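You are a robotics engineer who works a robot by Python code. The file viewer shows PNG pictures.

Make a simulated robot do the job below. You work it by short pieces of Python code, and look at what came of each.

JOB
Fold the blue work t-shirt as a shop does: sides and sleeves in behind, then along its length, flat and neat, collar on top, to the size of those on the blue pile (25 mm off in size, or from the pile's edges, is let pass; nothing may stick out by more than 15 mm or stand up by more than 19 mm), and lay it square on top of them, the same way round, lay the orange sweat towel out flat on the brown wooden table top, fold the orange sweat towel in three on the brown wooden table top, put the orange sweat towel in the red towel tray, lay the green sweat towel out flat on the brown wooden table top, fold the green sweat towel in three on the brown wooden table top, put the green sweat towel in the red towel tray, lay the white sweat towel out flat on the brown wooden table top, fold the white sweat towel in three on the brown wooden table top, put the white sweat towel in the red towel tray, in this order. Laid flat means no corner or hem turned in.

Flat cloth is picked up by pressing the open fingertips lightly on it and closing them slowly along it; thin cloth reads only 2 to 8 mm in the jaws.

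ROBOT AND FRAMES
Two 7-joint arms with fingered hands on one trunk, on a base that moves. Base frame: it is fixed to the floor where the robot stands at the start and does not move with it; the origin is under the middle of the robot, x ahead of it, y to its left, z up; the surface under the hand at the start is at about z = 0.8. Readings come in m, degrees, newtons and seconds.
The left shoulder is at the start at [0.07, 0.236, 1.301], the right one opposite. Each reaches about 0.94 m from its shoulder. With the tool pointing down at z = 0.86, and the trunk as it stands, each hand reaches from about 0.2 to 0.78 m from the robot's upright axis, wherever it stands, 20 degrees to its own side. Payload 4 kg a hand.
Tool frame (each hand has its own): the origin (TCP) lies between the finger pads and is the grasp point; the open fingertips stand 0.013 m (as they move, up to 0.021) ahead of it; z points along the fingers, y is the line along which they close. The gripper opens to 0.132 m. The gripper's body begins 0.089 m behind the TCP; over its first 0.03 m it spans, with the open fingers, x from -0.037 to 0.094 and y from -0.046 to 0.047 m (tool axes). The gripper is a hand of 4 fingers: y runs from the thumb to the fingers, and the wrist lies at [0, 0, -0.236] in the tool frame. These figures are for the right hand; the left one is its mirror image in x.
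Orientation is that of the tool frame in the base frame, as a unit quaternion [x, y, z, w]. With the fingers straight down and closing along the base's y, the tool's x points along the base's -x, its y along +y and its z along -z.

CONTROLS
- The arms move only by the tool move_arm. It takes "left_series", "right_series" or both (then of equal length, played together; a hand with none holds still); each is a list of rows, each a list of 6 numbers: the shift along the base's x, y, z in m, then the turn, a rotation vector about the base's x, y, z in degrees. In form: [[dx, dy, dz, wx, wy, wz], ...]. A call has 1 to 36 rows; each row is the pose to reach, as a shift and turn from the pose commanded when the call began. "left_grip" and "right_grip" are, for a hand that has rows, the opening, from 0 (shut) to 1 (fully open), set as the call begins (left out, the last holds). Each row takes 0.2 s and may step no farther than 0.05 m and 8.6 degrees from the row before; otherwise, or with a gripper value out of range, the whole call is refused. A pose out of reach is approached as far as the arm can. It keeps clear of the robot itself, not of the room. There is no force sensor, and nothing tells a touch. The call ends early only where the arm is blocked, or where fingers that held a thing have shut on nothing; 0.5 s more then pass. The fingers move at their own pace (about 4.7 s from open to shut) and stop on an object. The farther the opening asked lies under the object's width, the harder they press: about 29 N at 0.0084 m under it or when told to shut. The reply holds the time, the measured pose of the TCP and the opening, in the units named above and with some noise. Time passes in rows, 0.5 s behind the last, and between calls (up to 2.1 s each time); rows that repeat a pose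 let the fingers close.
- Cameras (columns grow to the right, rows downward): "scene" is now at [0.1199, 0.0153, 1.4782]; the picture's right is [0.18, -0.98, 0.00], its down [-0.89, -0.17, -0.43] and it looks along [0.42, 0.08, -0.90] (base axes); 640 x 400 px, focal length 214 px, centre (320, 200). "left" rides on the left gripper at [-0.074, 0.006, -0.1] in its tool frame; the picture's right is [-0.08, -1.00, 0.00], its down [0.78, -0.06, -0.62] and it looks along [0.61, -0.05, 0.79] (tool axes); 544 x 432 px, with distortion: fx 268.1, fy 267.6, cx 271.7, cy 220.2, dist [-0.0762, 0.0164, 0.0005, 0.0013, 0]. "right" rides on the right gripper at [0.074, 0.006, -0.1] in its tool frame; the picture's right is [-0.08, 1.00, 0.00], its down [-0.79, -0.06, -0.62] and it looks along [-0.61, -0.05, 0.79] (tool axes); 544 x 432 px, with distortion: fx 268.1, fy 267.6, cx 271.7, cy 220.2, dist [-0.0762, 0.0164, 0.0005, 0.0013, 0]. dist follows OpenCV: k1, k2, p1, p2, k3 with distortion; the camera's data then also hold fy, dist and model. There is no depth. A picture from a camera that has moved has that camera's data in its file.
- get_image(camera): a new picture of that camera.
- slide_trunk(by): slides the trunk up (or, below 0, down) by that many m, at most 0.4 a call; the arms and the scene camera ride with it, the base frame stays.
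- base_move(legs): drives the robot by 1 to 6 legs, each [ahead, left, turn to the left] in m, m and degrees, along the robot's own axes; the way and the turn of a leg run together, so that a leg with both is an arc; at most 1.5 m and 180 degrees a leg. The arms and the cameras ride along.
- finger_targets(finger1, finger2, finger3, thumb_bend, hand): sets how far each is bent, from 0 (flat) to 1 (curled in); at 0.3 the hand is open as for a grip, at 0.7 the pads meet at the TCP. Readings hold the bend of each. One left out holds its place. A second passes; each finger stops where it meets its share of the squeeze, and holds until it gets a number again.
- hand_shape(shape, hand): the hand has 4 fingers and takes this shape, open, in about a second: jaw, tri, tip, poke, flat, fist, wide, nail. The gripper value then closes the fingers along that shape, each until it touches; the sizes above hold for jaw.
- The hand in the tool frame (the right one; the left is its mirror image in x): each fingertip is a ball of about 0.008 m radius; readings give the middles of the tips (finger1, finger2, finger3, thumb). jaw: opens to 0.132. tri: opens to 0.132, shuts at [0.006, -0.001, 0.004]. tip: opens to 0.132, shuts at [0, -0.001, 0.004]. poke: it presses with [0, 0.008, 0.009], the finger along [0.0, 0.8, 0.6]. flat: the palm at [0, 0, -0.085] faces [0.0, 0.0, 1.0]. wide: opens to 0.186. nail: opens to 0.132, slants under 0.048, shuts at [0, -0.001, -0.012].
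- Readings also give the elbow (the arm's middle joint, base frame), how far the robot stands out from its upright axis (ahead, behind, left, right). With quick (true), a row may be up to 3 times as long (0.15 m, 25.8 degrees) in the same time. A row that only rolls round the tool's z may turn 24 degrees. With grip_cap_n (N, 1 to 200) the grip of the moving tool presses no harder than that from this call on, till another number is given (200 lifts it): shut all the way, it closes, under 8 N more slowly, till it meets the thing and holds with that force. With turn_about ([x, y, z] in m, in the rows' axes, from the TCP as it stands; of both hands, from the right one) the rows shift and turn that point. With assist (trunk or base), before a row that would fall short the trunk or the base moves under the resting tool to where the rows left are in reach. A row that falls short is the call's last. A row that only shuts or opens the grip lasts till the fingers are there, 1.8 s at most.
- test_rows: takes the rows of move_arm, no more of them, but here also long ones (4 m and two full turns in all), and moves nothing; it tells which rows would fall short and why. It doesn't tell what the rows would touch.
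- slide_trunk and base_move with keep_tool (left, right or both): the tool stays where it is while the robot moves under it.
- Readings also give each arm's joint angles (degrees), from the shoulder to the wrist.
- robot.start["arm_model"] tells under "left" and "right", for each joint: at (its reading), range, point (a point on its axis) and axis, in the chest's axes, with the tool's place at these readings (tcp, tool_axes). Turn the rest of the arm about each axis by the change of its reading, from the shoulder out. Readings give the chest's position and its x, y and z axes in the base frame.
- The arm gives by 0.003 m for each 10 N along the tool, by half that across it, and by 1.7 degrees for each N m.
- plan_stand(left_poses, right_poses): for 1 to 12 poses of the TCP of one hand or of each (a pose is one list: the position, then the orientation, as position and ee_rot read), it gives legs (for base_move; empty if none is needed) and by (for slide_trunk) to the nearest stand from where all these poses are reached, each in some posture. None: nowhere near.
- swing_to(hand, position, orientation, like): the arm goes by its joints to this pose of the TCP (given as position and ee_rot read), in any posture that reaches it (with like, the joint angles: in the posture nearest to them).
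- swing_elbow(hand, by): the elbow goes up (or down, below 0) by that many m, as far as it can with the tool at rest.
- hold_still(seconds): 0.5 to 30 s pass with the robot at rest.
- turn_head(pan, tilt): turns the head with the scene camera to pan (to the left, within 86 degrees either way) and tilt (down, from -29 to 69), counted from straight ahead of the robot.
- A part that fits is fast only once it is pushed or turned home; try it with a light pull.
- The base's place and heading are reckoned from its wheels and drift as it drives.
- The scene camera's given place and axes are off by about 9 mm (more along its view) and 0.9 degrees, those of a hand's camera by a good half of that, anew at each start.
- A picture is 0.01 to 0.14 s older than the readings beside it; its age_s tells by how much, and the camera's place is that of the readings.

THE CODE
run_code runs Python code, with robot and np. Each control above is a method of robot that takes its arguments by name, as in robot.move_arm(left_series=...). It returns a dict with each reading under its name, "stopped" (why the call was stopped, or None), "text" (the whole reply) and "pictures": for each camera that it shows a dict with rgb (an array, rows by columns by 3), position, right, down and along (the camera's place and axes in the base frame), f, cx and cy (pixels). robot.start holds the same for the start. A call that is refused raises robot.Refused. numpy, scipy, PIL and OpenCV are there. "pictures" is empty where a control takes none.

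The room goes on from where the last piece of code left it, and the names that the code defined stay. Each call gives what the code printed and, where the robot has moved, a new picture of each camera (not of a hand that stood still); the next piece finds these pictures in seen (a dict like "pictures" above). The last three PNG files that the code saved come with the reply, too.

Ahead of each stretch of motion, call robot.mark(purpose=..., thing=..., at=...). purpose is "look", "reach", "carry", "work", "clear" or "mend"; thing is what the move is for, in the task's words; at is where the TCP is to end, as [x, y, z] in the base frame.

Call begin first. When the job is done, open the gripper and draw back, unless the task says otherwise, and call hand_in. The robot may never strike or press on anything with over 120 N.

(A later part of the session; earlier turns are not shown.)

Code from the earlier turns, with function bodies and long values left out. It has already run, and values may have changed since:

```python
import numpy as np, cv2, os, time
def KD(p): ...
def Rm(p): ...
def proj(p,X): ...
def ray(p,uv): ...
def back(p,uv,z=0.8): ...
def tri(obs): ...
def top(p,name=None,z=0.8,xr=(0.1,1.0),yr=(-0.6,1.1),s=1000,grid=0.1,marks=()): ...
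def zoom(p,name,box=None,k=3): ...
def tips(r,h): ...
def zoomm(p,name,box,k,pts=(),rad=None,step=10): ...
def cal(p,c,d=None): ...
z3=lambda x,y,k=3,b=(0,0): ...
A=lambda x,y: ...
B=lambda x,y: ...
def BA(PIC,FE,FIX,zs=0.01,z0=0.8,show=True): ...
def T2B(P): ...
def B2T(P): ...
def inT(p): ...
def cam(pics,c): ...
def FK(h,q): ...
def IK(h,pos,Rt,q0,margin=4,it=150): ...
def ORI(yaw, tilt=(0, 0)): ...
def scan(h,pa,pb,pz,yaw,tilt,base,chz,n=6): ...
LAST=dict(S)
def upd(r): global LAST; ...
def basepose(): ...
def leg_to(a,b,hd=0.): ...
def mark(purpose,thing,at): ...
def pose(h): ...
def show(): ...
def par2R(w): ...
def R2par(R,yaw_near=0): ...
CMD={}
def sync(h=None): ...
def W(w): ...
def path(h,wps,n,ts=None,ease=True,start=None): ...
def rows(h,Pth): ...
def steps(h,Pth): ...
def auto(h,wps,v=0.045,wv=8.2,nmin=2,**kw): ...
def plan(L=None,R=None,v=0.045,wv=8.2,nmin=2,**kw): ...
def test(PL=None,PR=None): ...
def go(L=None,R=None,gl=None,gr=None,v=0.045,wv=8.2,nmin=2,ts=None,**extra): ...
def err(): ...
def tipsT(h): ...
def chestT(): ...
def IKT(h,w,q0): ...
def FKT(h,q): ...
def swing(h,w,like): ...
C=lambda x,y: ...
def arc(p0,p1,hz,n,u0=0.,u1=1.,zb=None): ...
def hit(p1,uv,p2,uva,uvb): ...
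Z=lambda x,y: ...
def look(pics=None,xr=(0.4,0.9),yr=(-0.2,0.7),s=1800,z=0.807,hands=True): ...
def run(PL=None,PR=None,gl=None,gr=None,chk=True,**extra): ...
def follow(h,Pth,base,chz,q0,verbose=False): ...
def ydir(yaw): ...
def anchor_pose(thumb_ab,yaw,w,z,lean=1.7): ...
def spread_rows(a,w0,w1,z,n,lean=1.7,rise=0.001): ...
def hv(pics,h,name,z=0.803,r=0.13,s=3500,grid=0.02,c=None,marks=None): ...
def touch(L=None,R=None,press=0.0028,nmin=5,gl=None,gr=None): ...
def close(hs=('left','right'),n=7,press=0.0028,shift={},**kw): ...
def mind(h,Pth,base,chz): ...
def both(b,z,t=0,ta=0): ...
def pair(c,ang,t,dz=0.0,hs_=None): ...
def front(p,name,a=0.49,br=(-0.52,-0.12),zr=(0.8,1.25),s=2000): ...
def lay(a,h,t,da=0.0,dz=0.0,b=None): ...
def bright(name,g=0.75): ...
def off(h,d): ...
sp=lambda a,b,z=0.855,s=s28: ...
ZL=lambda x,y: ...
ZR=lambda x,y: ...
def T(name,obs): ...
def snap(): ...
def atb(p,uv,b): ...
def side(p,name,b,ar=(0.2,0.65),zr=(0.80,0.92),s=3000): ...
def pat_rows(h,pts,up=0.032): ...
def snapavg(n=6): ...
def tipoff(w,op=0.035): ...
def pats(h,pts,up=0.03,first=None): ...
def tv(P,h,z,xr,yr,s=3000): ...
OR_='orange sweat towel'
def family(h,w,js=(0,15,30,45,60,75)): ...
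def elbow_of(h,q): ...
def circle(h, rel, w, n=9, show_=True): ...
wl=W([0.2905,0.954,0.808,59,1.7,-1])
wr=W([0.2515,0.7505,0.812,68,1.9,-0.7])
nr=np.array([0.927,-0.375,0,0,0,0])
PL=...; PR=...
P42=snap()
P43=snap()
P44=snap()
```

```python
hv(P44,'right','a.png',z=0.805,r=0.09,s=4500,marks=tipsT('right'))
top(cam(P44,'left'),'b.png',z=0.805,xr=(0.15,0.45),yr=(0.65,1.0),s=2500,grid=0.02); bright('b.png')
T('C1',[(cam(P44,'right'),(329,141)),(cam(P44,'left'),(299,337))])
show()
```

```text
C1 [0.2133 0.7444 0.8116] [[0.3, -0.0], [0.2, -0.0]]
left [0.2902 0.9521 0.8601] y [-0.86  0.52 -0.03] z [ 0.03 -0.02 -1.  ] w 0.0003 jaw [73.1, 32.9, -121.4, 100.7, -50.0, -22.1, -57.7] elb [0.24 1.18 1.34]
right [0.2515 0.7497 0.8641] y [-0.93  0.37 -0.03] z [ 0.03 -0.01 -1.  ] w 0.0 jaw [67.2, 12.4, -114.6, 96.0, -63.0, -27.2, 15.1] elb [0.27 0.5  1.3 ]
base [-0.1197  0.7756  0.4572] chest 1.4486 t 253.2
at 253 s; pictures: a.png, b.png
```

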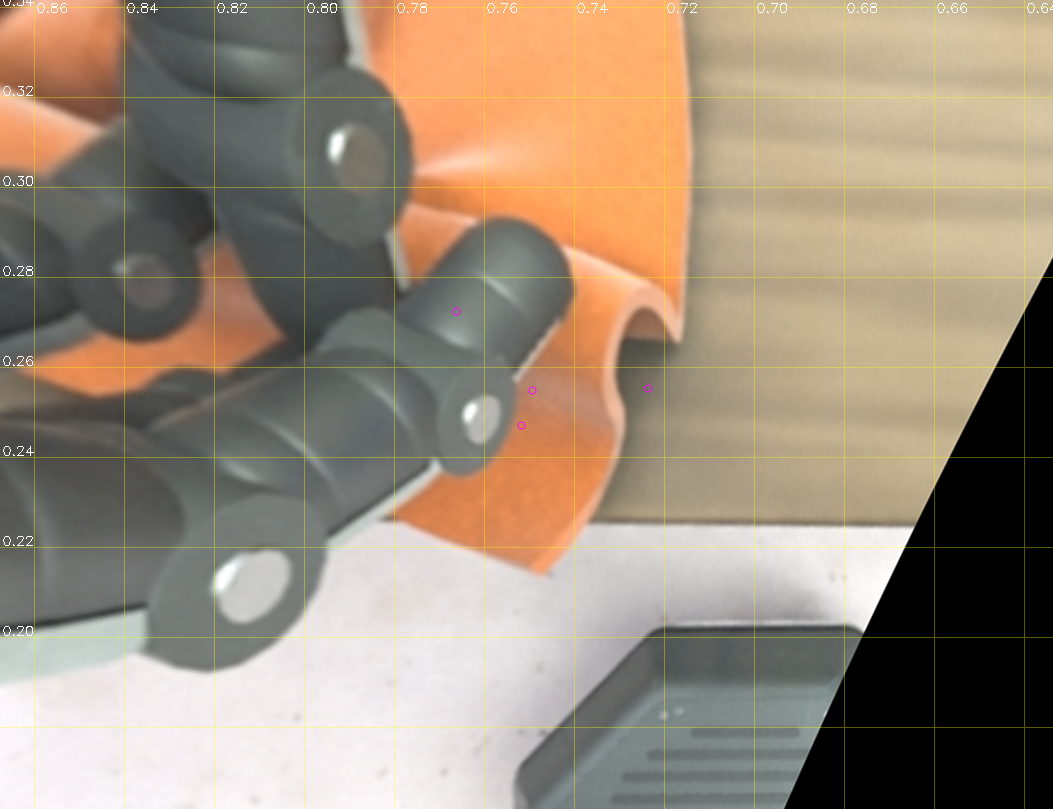

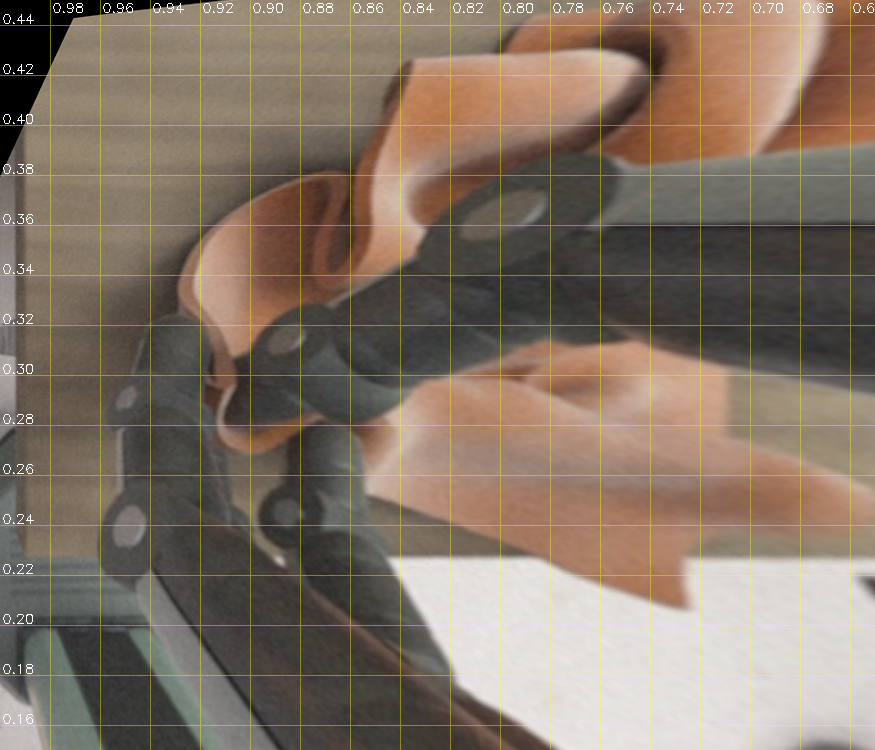

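```python
def from_finger(h,fc,op,o):
    w=W([0,0,0]+list(o)); w[:3]=np.array(fc)-par2R(w).apply([0,0.008+op/2,0.005]); return w
def from_thumb(h,tc,op,o):
    w=W([0,0,0]+list(o)); w[:3]=np.array(tc)-par2R(w).apply([0,-0.010-op/2,0.004]); return w
o=[90,28,0]; bb=0.752
w1=from_finger('right',[0.194,bb,0.845],0.056,o); w2=from_finger('right',[0.196,bb,0.790],0.056,o)
mark('mend',OR_,w2[:3])
go(None,[w1,w2],gr=0.056,nmin=8,ts=[0.65,1]); err()
print(np.round(tipsT('right'),3))
P45=snap()
zoom(P45['right'],'a.png',(100,60,460,320),3)
hv(P45,'right','b.png',z=0.81,r=0.09,s=4500,marks=tipsT('right'))
```

```text
left meas-cmd mm [-0.4 -2.2  0.6] deg [-0.1  0.1 -0.1] w 0.0 bend [0.79, 0.7, 0.78, 0.67]
right meas-cmd mm [ 0.9  0.3 -0.3] deg [-0.1  0.4 -0.1] w 0.0549 bend [0.53, 0.53, 0.53, 0.54]
[[0.197 0.729 0.789]
 [0.198 0.752 0.789]
 [0.198 0.775 0.789]
 [0.262 0.752 0.825]]
at 256 s; pictures: scene, right, a.png, b.png
```

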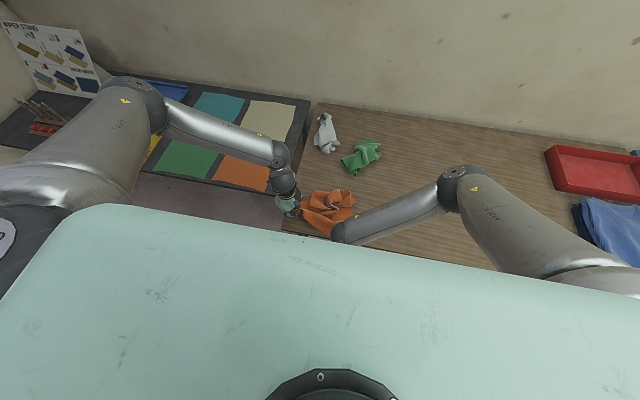

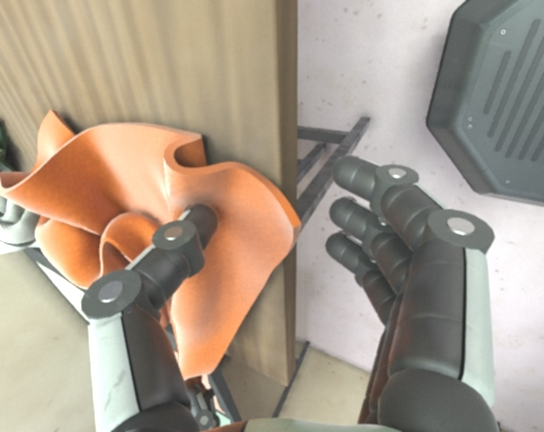

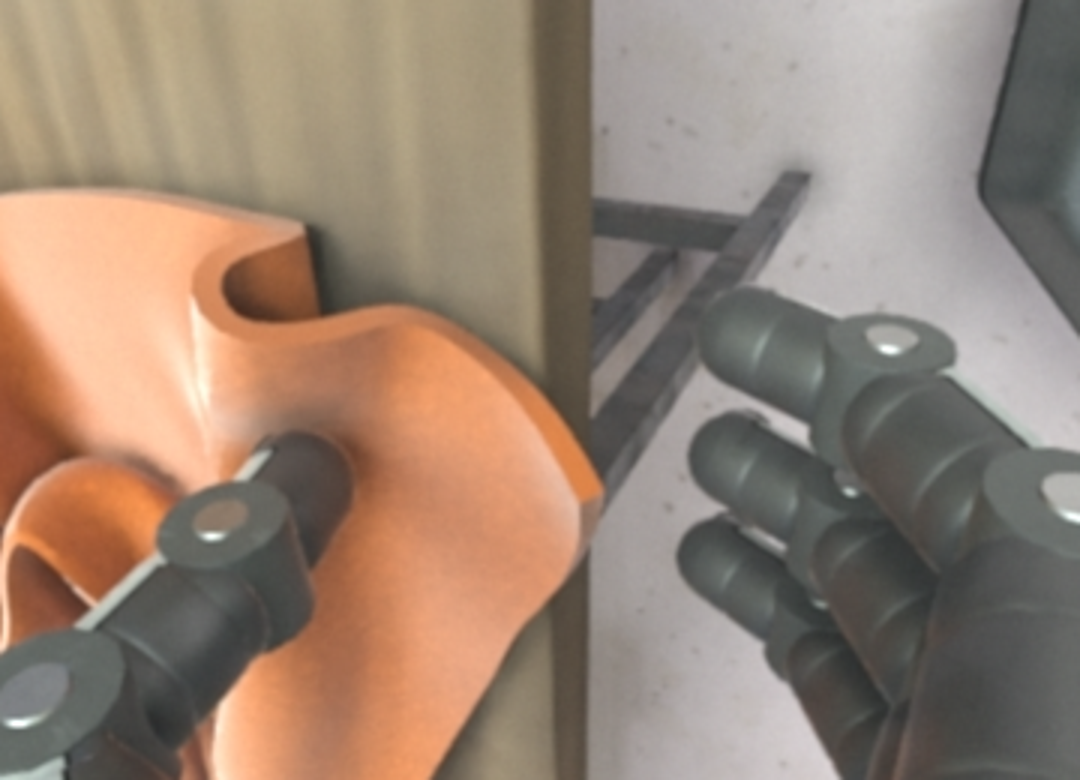

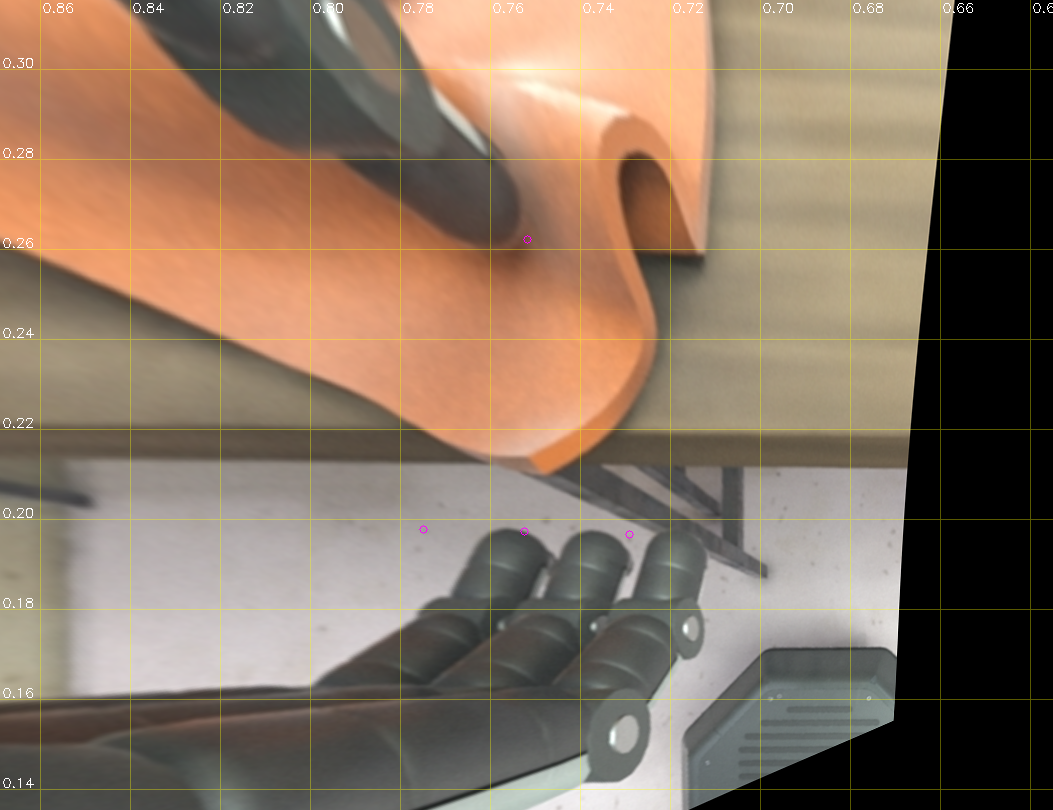

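```python
fc=[(0.201,0.792),(0.206,0.795),(0.211,0.798),(0.213,0.805),(0.214,0.811),(0.217,0.814),(0.220,0.815),(0.222,0.815),(0.223,0.815),(0.223,0.815),(0.223,0.815),(0.223,0.815)]
PR=np.array([from_finger('right',[a,0.753,z],max(0.056-0.0056*(k+1),0.002),o) for k,(a,z) in enumerate(fc)])
run(None,PR,gr=0); err()
go(None,[off('right',[0,0,0.035])],nmin=3); err()
P46=snap()
zoom(P46['right'],'a.png',(100,60,460,320),3)
```

```text
left meas-cmd mm [-0.5 -2.3  0.6] deg [-0.1  0.1 -0.1] w 0.0 bend [0.79, 0.7, 0.78, 0.67]
right meas-cmd mm [-0.  -0.5  0.4] deg [ 0.  -0.1  0.1] w 0.0 bend [0.73, 0.69, 0.74, 0.7]
left meas-cmd mm [-0.5 -2.4  0.6] deg [-0.1  0.1 -0.1] w 0.0 bend [0.79, 0.7, 0.78, 0.67]
right meas-cmd mm [-0.1 -0.  -0.1] deg [ 0.1 -0.   0.1] w 0.0 bend [0.78, 0.65, 0.8, 0.75]
at 260 s; pictures: scene, right, a.png
```

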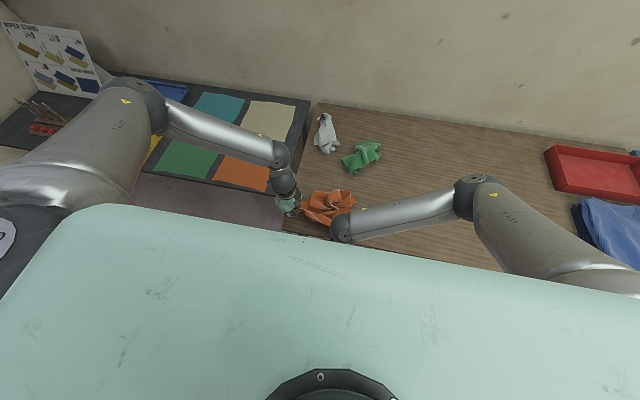

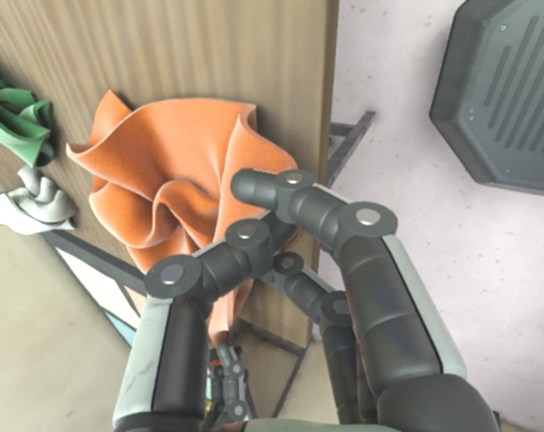

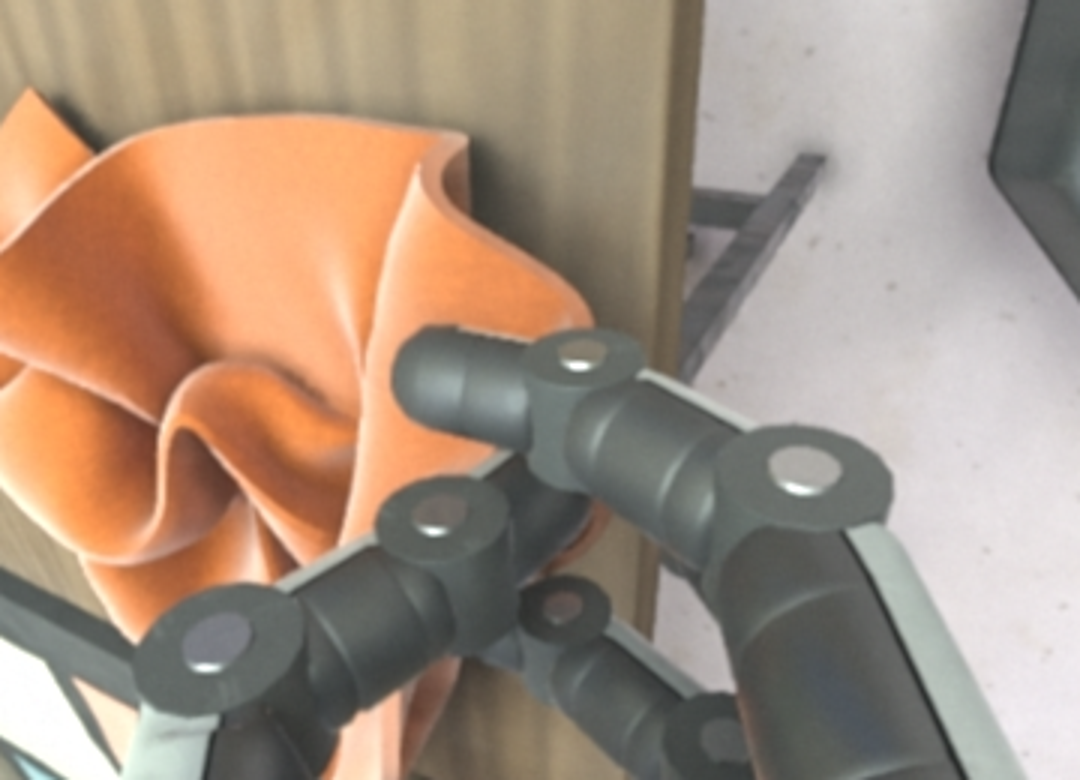

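```python
zoom(P46['left'],'a.png',(240,240,440,420),6); bright('a.png')
zoom(P46['right'],'b.png',(190,150,370,432),4)
zoom(P46['scene'],'c.png',(270,170,390,260),8)
```

```text
at 260 s; pictures: a.png, b.png, c.png
```

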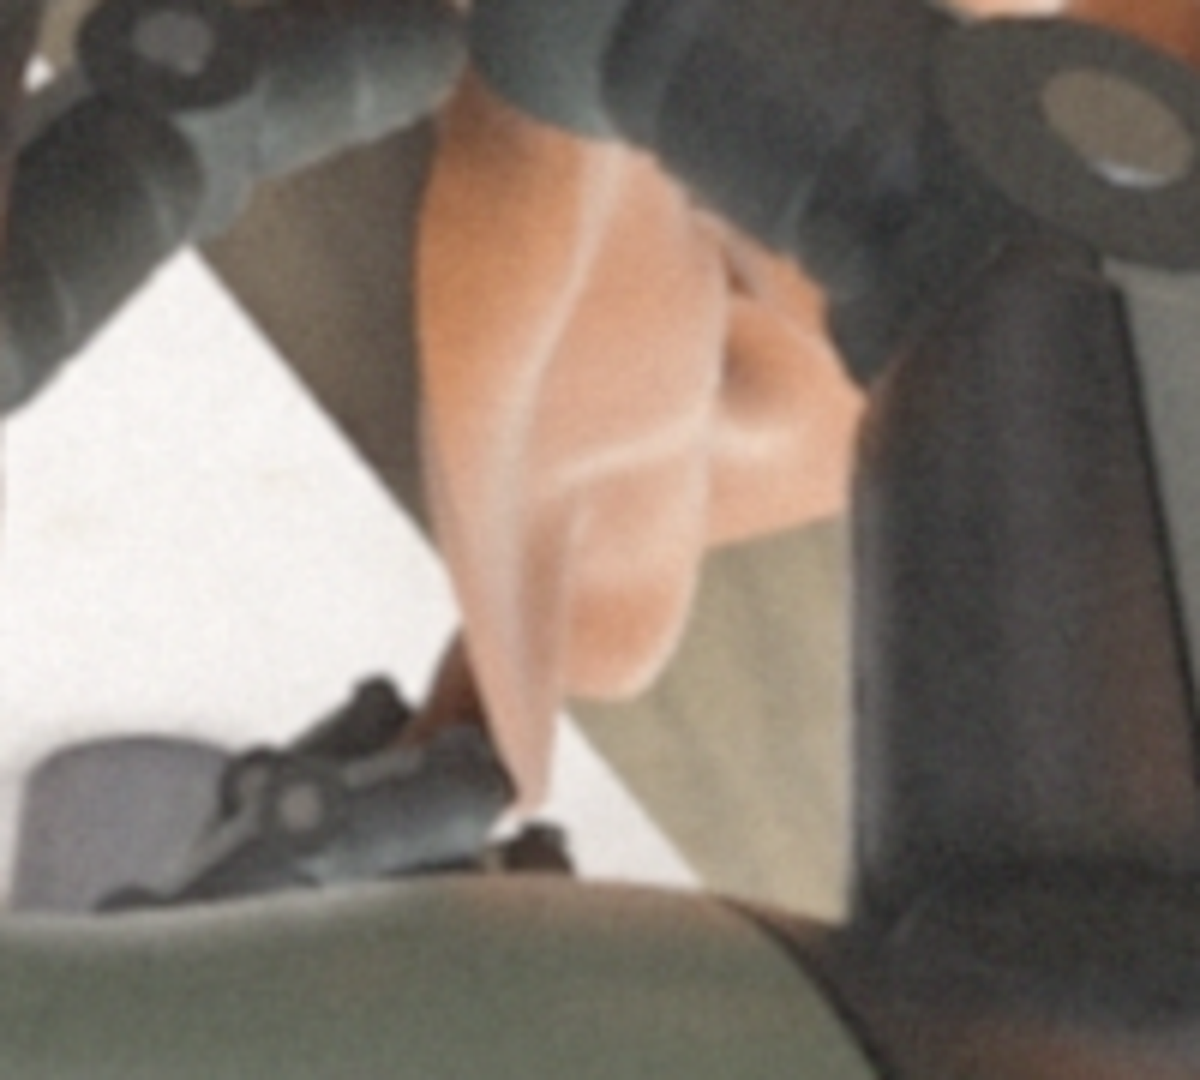

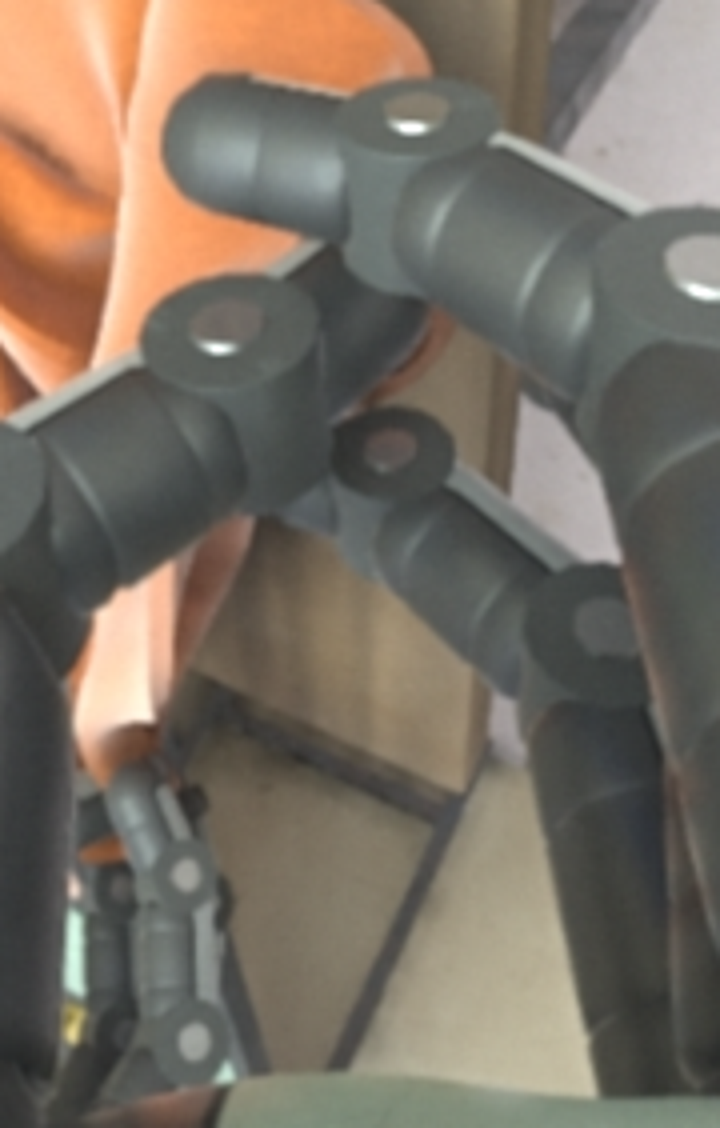

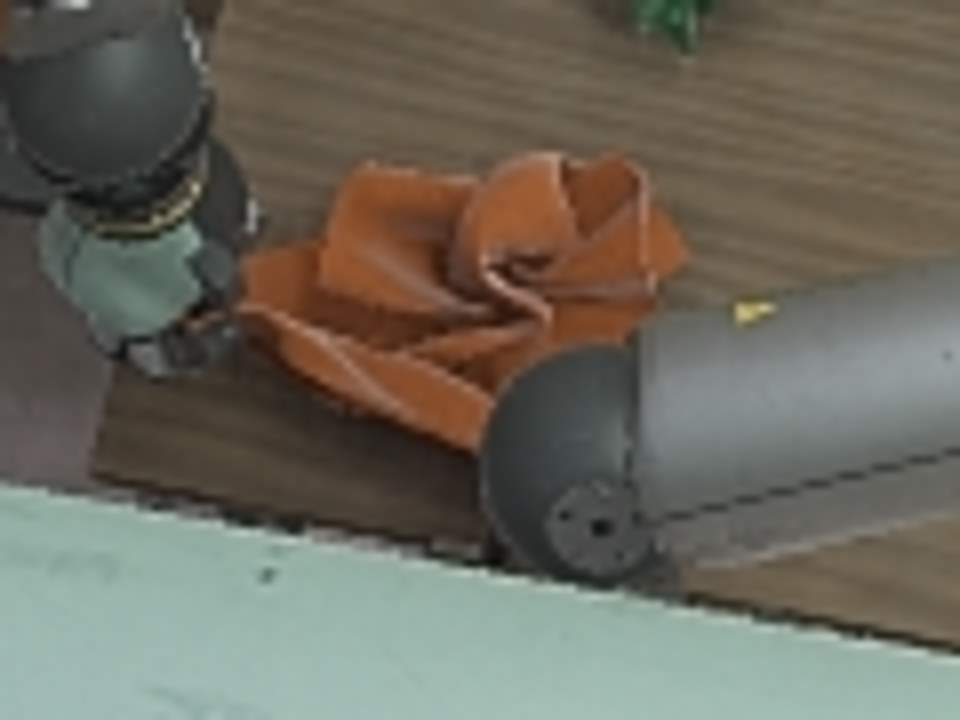

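```python
mark('work',OR_,[0.42,0.68,1.28])
L=[[0.31,0.945,0.97,78,18,0],[0.36,0.925,1.13,88,38,0],[0.42,0.905,1.28,90,52,0]]
R=[[0.28,0.728,0.97,90,32,0],[0.36,0.70,1.13,90,42,0],[0.42,0.68,1.28,90,52,0]]
PL,PR=plan(L,R,v=0.04); test(PL,PR)
print(follow('left',PL,basepose(),1.448,LAST['left_joint angles']),follow('right',PR,basepose(),1.448,LAST['right_joint angles']))
```

```text
16 rows: every row is in reach
left fingertips at the last pose, as now bent (base frame): [[0.211, 0.997, 1.291], [0.21, 0.974, 1.271], [0.219, 0.952, 1.289], [0.217, 0.975, 1.289]]
right fingertips at the last pose, as now bent (base frame): [[0.268, 0.735, 1.289], [0.257, 0.756, 1.263], [0.26, 0.78, 1.292], [0.256, 0.756, 1.279]]
(np.float64(0.0), [74, 35, -121, 103, -50, -24, -55], [121, 29, -113, 137, -81, -36, 19]) (np.float64(0.0), [58, 10, -116, 104, -71, -67, 7], [123, 20, -114, 134, -81, -33, 25])
at 260 s; pictures: scene
```

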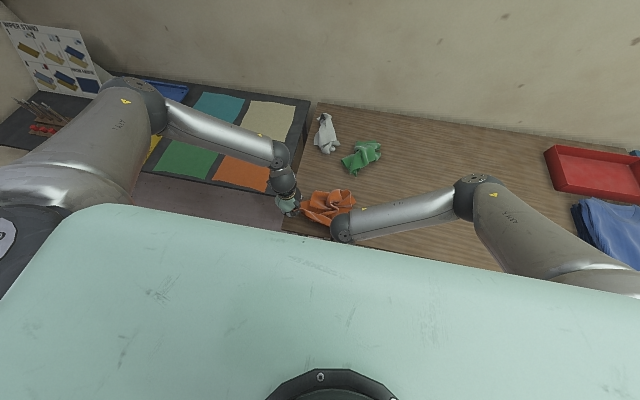

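```python
run(PL,PR); show()
P47=snap()
front(cam(P47,'scene'),'a.png',a=0.42,br=(0.55,1.03),zr=(0.75,1.35),s=1600)
```

```text
left [0.4195 0.8992 1.2815] y [-0.61  0.   -0.79] z [ 0.79 -0.01 -0.61] w 0.0 jaw [130.7, 21.9, -121.1, 138.8, -72.5, -33.9, 23.8] elb [0.21 1.12 1.65]
right [0.4192 0.682  1.2809] y [-0.62 -0.01 -0.79] z [ 0.79  0.   -0.62] w 0.0 jaw [133.6, 14.9, -122.9, 137.3, -71.2, -30.9, 29.7] elb [0.22 0.48 1.67]
base [-0.1197  0.7756  0.4572] chest 1.4478 t 263.8
at 266 s; pictures: scene, right, left, a.png
```

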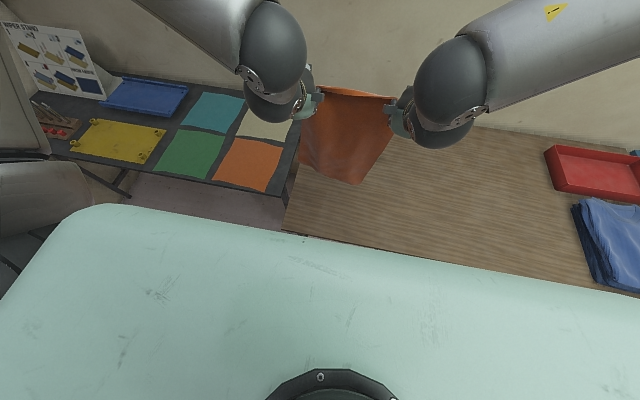

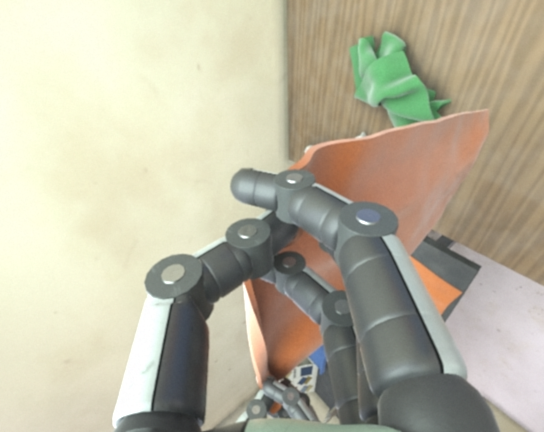

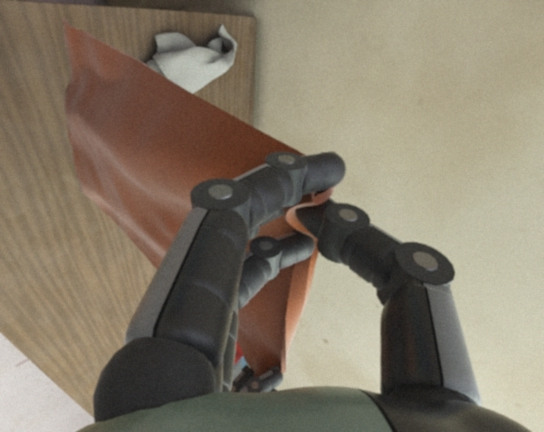

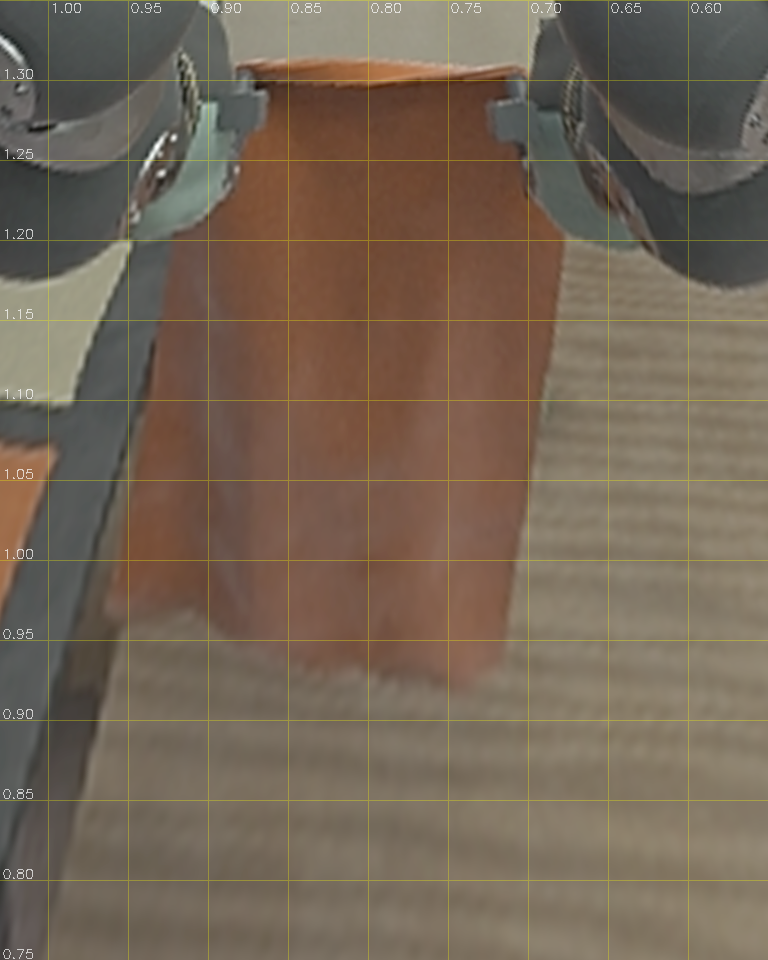

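```python
pl,pr,ps=[cam(P47,c) for c in('left','right','scene')]
uvL=proj(ps,[[0.42,0.963,0.965]])[0]; uvR=proj(ps,[[0.42,0.722,0.925]])[0]; print(uvL,uvR)
T('BL',[(pl,(65,21)),(ps,uvL)]); T('BR',[(pl,(80,194)),(pr,(489,110)),(ps,uvR)])
zoom(P47['left'],'a.png',(40,0,380,260),3); zoom(P47['right'],'b.png',(220,80,520,400),3); bright('a.png')
```

```text
[295.2738787 166.7819456] [358.12750007 183.46582623]
BL [0.4583 0.9657 0.923 ] [[-13.5, -10.1], [2.7, -2.1]]
BR [0.4409 0.7158 0.8812] [[10.1, -1.8], [7.9, 4.2], [0.3, 1.2]]
at 266 s; pictures: b.png, a.png
```

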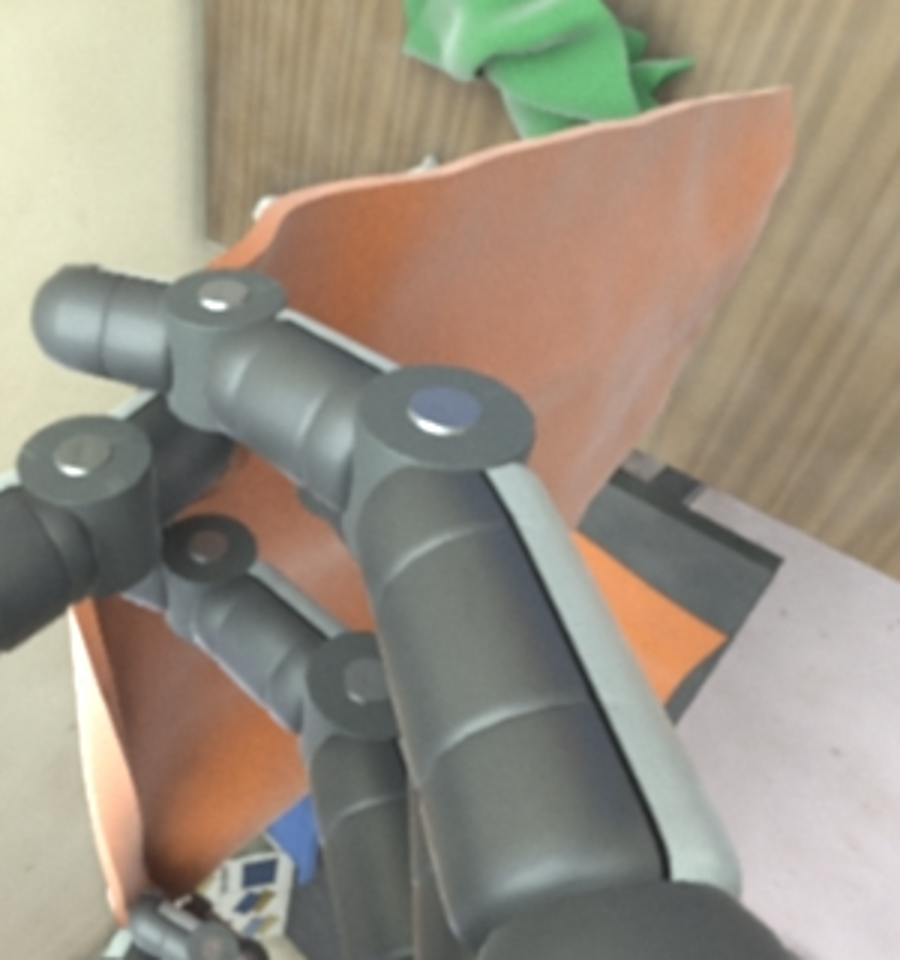

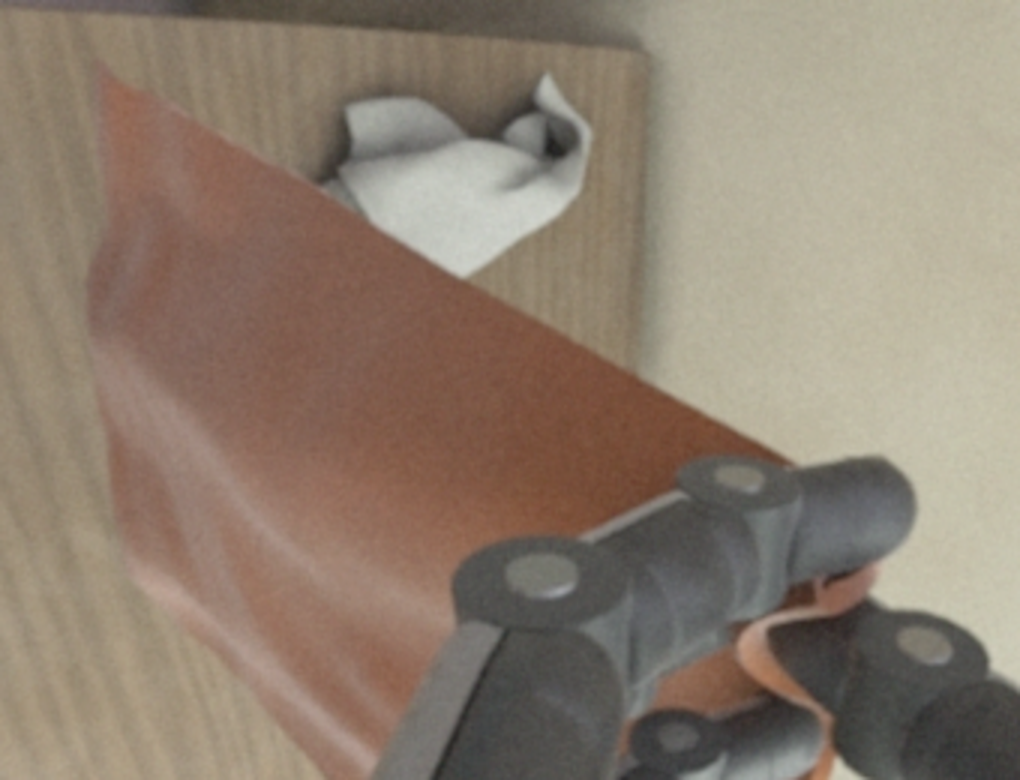

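```python
def laypath(bc,d,a_end=0.295,Lh=0.395,tilt_end=42):
    z0=0.802+Lh
    pts=[(a_end+Lh+0.075,z0+0.035,55),(a_end+Lh+0.045,z0-0.015,55),(a_end+0.62*Lh+0.045,0.802+0.60*Lh,50),(a_end+0.13,0.895,45),(a_end+0.06,0.848,43),(a_end,0.833,tilt_end)]
    return [[a,bc+d/2,z,90,t,0] for a,z,t in pts],[[a,bc-d/2,z+0.004,90,t,0] for a,z,t in pts]
for ba in(-0.05,0.0,0.03):
    Lw,Rw=laypath(0.28,0.217)
    for h,Wp in(('left',Lw),('right',Rw)):
        st=CMD[h]+W([ba+0.12,0.28-0.7756-0.017,0])
        P=path(h,Wp+[W(Wp[-1])+W([-0.04,0,0.005])],30,start=st)
        print(ba,h,follow(h,P,[ba,0.28],1.448,LAST[h+'_joint angles']))
```

```text
-0.05 left (np.float64(1.7), [127, 23, -123, 129, -67, -34, 13], [18, 30, -113, 102, 81, -56, -145])
-0.05 right (np.float64(0.9), [131, 20, -126, 129, -64, -33, 14], [56, 12, -141, 108, -44, -89, 3])
0.0 left (np.float64(0.0), [128, 23, -123, 130, -67, -34, 14], [50, 12, -142, 109, -41, -96, 1])
0.0 right (np.float64(0.0), [131, 20, -126, 129, -64, -33, 15], [48, 14, -138, 109, -48, -97, 4])
0.03 left (np.float64(0.0), [128, 23, -123, 130, -68, -35, 14], [44, 13, -138, 108, -49, -101, 6])
0.03 right (np.float64(0.0), [131, 20, -126, 130, -64, -33, 16], [40, 16, -131, 108, -61, -103, 10])
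at 266 s; pictures: none, as the robot has not moved
```

```python
mark('carry',OR_,[0.54,0.18,1.28])
go([off('left',[0,-0.005,0])],[off('right',[0,0.003,0])],nmin=1)
upd(robot.base_move(legs=[leg_to(0.0,0.27,0)])); sync(); show()
bc=(CMD['left'][1]+CMD['right'][1])/2; d=np.linalg.norm(CMD['left'][:2]-CMD['right'][:2]); print(bc,d)
Lw,Rw=laypath(bc,0.215)
PL,PR=plan(Lw,Rw,v=0.035); test(PL,PR)
```

```text
left [0.5415 0.388  1.2811] y [-0.61  0.   -0.79] z [ 0.79 -0.01 -0.61] w 0.0 jaw [130.6, 20.9, -120.8, 138.4, -73.1, -33.6, 24.9] elb [0.34 0.61 1.65]
right [0.5412 0.1748 1.2809] y [-0.61 -0.   -0.79] z [ 0.79 -0.01 -0.61] w 0.0 jaw [133.5, 14.4, -122.8, 137.1, -71.6, -30.7, 30.3] elb [ 0.34 -0.02  1.67]
base [0.004  0.267  0.4572] chest 1.4478 t 271.4
0.28141123987246286 0.2132660544953181
32 rows: every row is in reach
left fingertips at the last pose, as now bent (base frame): [[0.205, 0.467, 0.844], [0.202, 0.443, 0.824], [0.212, 0.422, 0.839], [0.211, 0.445, 0.841]]
right fingertips at the last pose, as now bent (base frame): [[0.26, 0.213, 0.845], [0.244, 0.233, 0.82], [0.252, 0.258, 0.847], [0.245, 0.233, 0.836]]
at 272 s; pictures: scene, right, left
```

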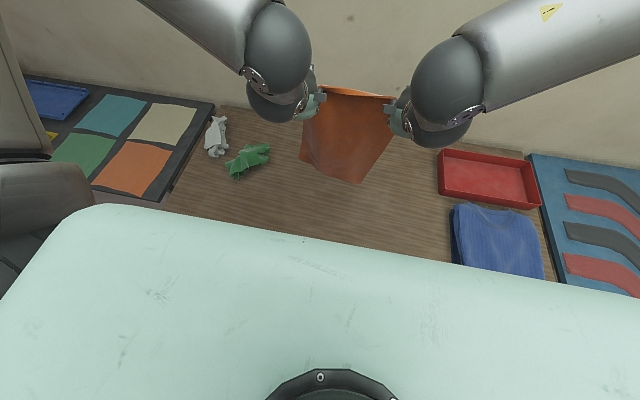

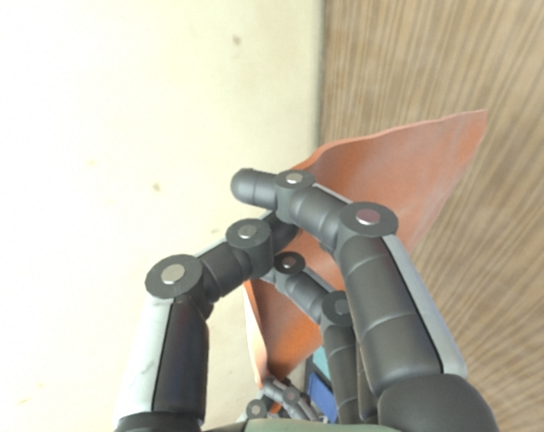

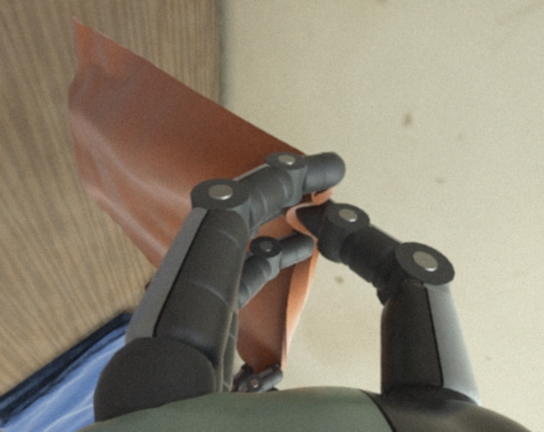

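```python
mark('work',OR_,Rw[-1][:3])
run(PL,PR); show()
P48=snap()
top(cam(P48,'scene'),'a.png',z=0.806,xr=(0.2,0.85),yr=(0.0,0.6),s=1600,grid=0.05)
```

```text
left [0.2945 0.3864 0.8337] y [-0.74  0.   -0.67] z [ 0.67 -0.   -0.74] w 0.0 jaw [56.7, 9.8, -147.6, 108.5, -29.4, -91.2, -4.5] elb [0.35 0.55 1.24]
right [0.2938 0.1721 0.8371] y [-0.74  0.   -0.67] z [ 0.67  0.   -0.74] w 0.0 jaw [51.6, 11.8, -137.7, 106.8, -47.6, -92.8, 4.4] elb [ 0.33 -0.02  1.22]
base [0.004  0.2667 0.4572] chest 1.4482 t 280.3
at 280 s; pictures: scene, right, left, a.png
```

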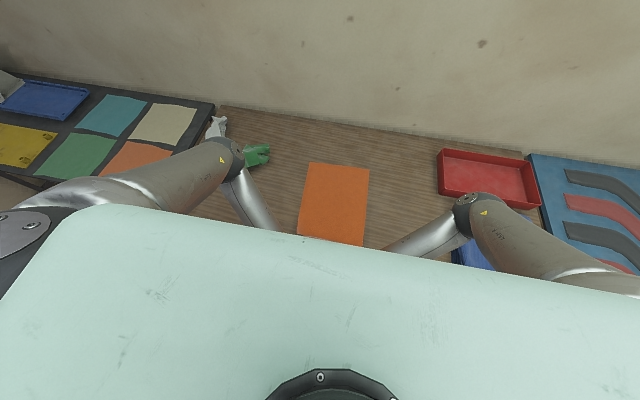

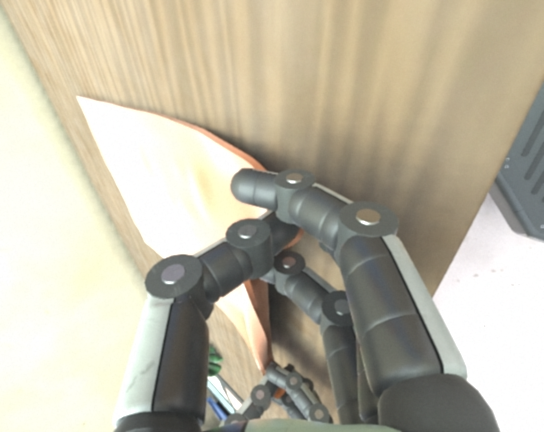

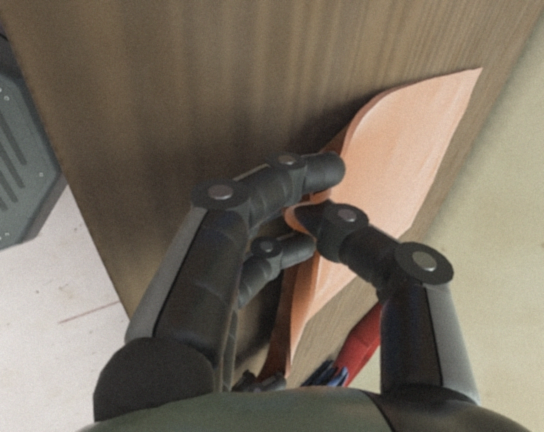

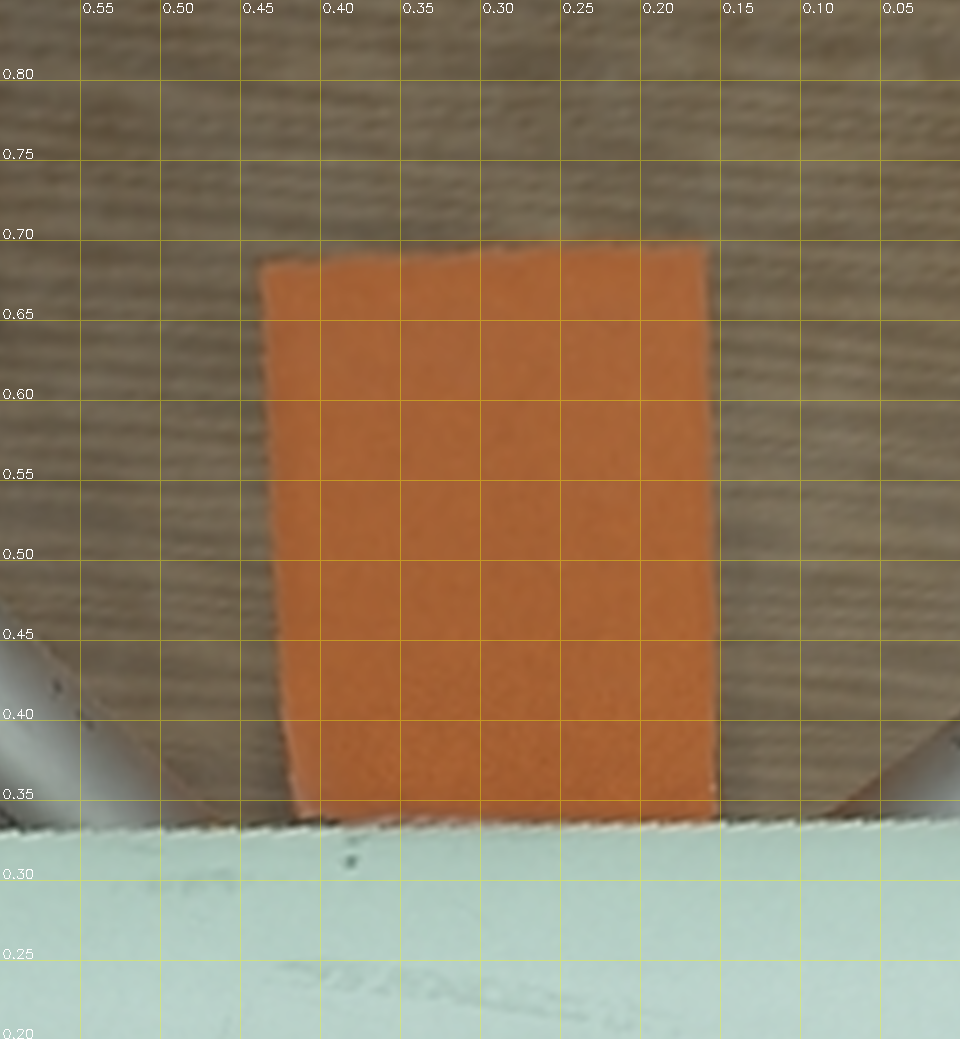

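```python
mark('clear',OR_,[0.275,0.17,0.89])
def release_back(h,db):
    c=CMD[h].copy()
    P=[c+W([0,0,0.001]),c+W([-0.002,0,0.002]),c+W([-0.004,0,0.002]),c+W([-0.008,0,0.002]),c+W([-0.02,db*0.3,0.002]),c+W([-0.037,db*0.6,0.002]),c+W([-0.05,db*0.8,0.006,0,-3])]
    e=c+W([-0.02,db,0.06]); e[4]=3
    Q=path(h,[c+W([-0.055,db,0.035,0,-16]),e],7,start=P[-1])
    return np.r_[P,Q]
PL=release_back('left',0.008); PR=release_back('right',-0.004)
print(steps('left',PL),steps('right',PR))
run(PL,PR,gl=0.034,gr=0.034); show()
P49=snapavg(2)
hv(P49,'left','a.png',z=0.806,r=0.09,s=4500,marks=tipsT('left')); hv(P49,'right','b.png',z=0.806,r=0.09,s=4500,marks=tipsT('right'))
top(cam(P49,'scene'),'c.png',z=0.806,xr=(0.3,0.8),yr=(0.05,0.55),s=1600,grid=0.05)
```

```text
(np.float64(0.01716857594560477), np.float64(6.2763848882628235)) (np.float64(0.01704230031421811), np.float64(6.2763848882628235))
left [0.2749 0.3957 0.8932] y [-1.    0.   -0.06] z [ 0.06 -0.   -1.  ] w 0.0343 jaw [57.2, 32.7, -108.1, 121.1, -71.7, -45.3, -4.8] elb [0.33 0.67 1.27]
right [0.2753 0.1696 0.8973] y [-1.    0.   -0.06] z [ 0.06 -0.   -1.  ] w 0.0333 jaw [-24.9, 1.0, -13.5, 121.5, -55.6, -96.8, -111.8] elb [-0.04  0.03  1.12]
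base [0.004  0.2667 0.4572] chest 1.4479 t 285.7
at 286 s; pictures: scene, right, left, a.png, b.png, c.png
```

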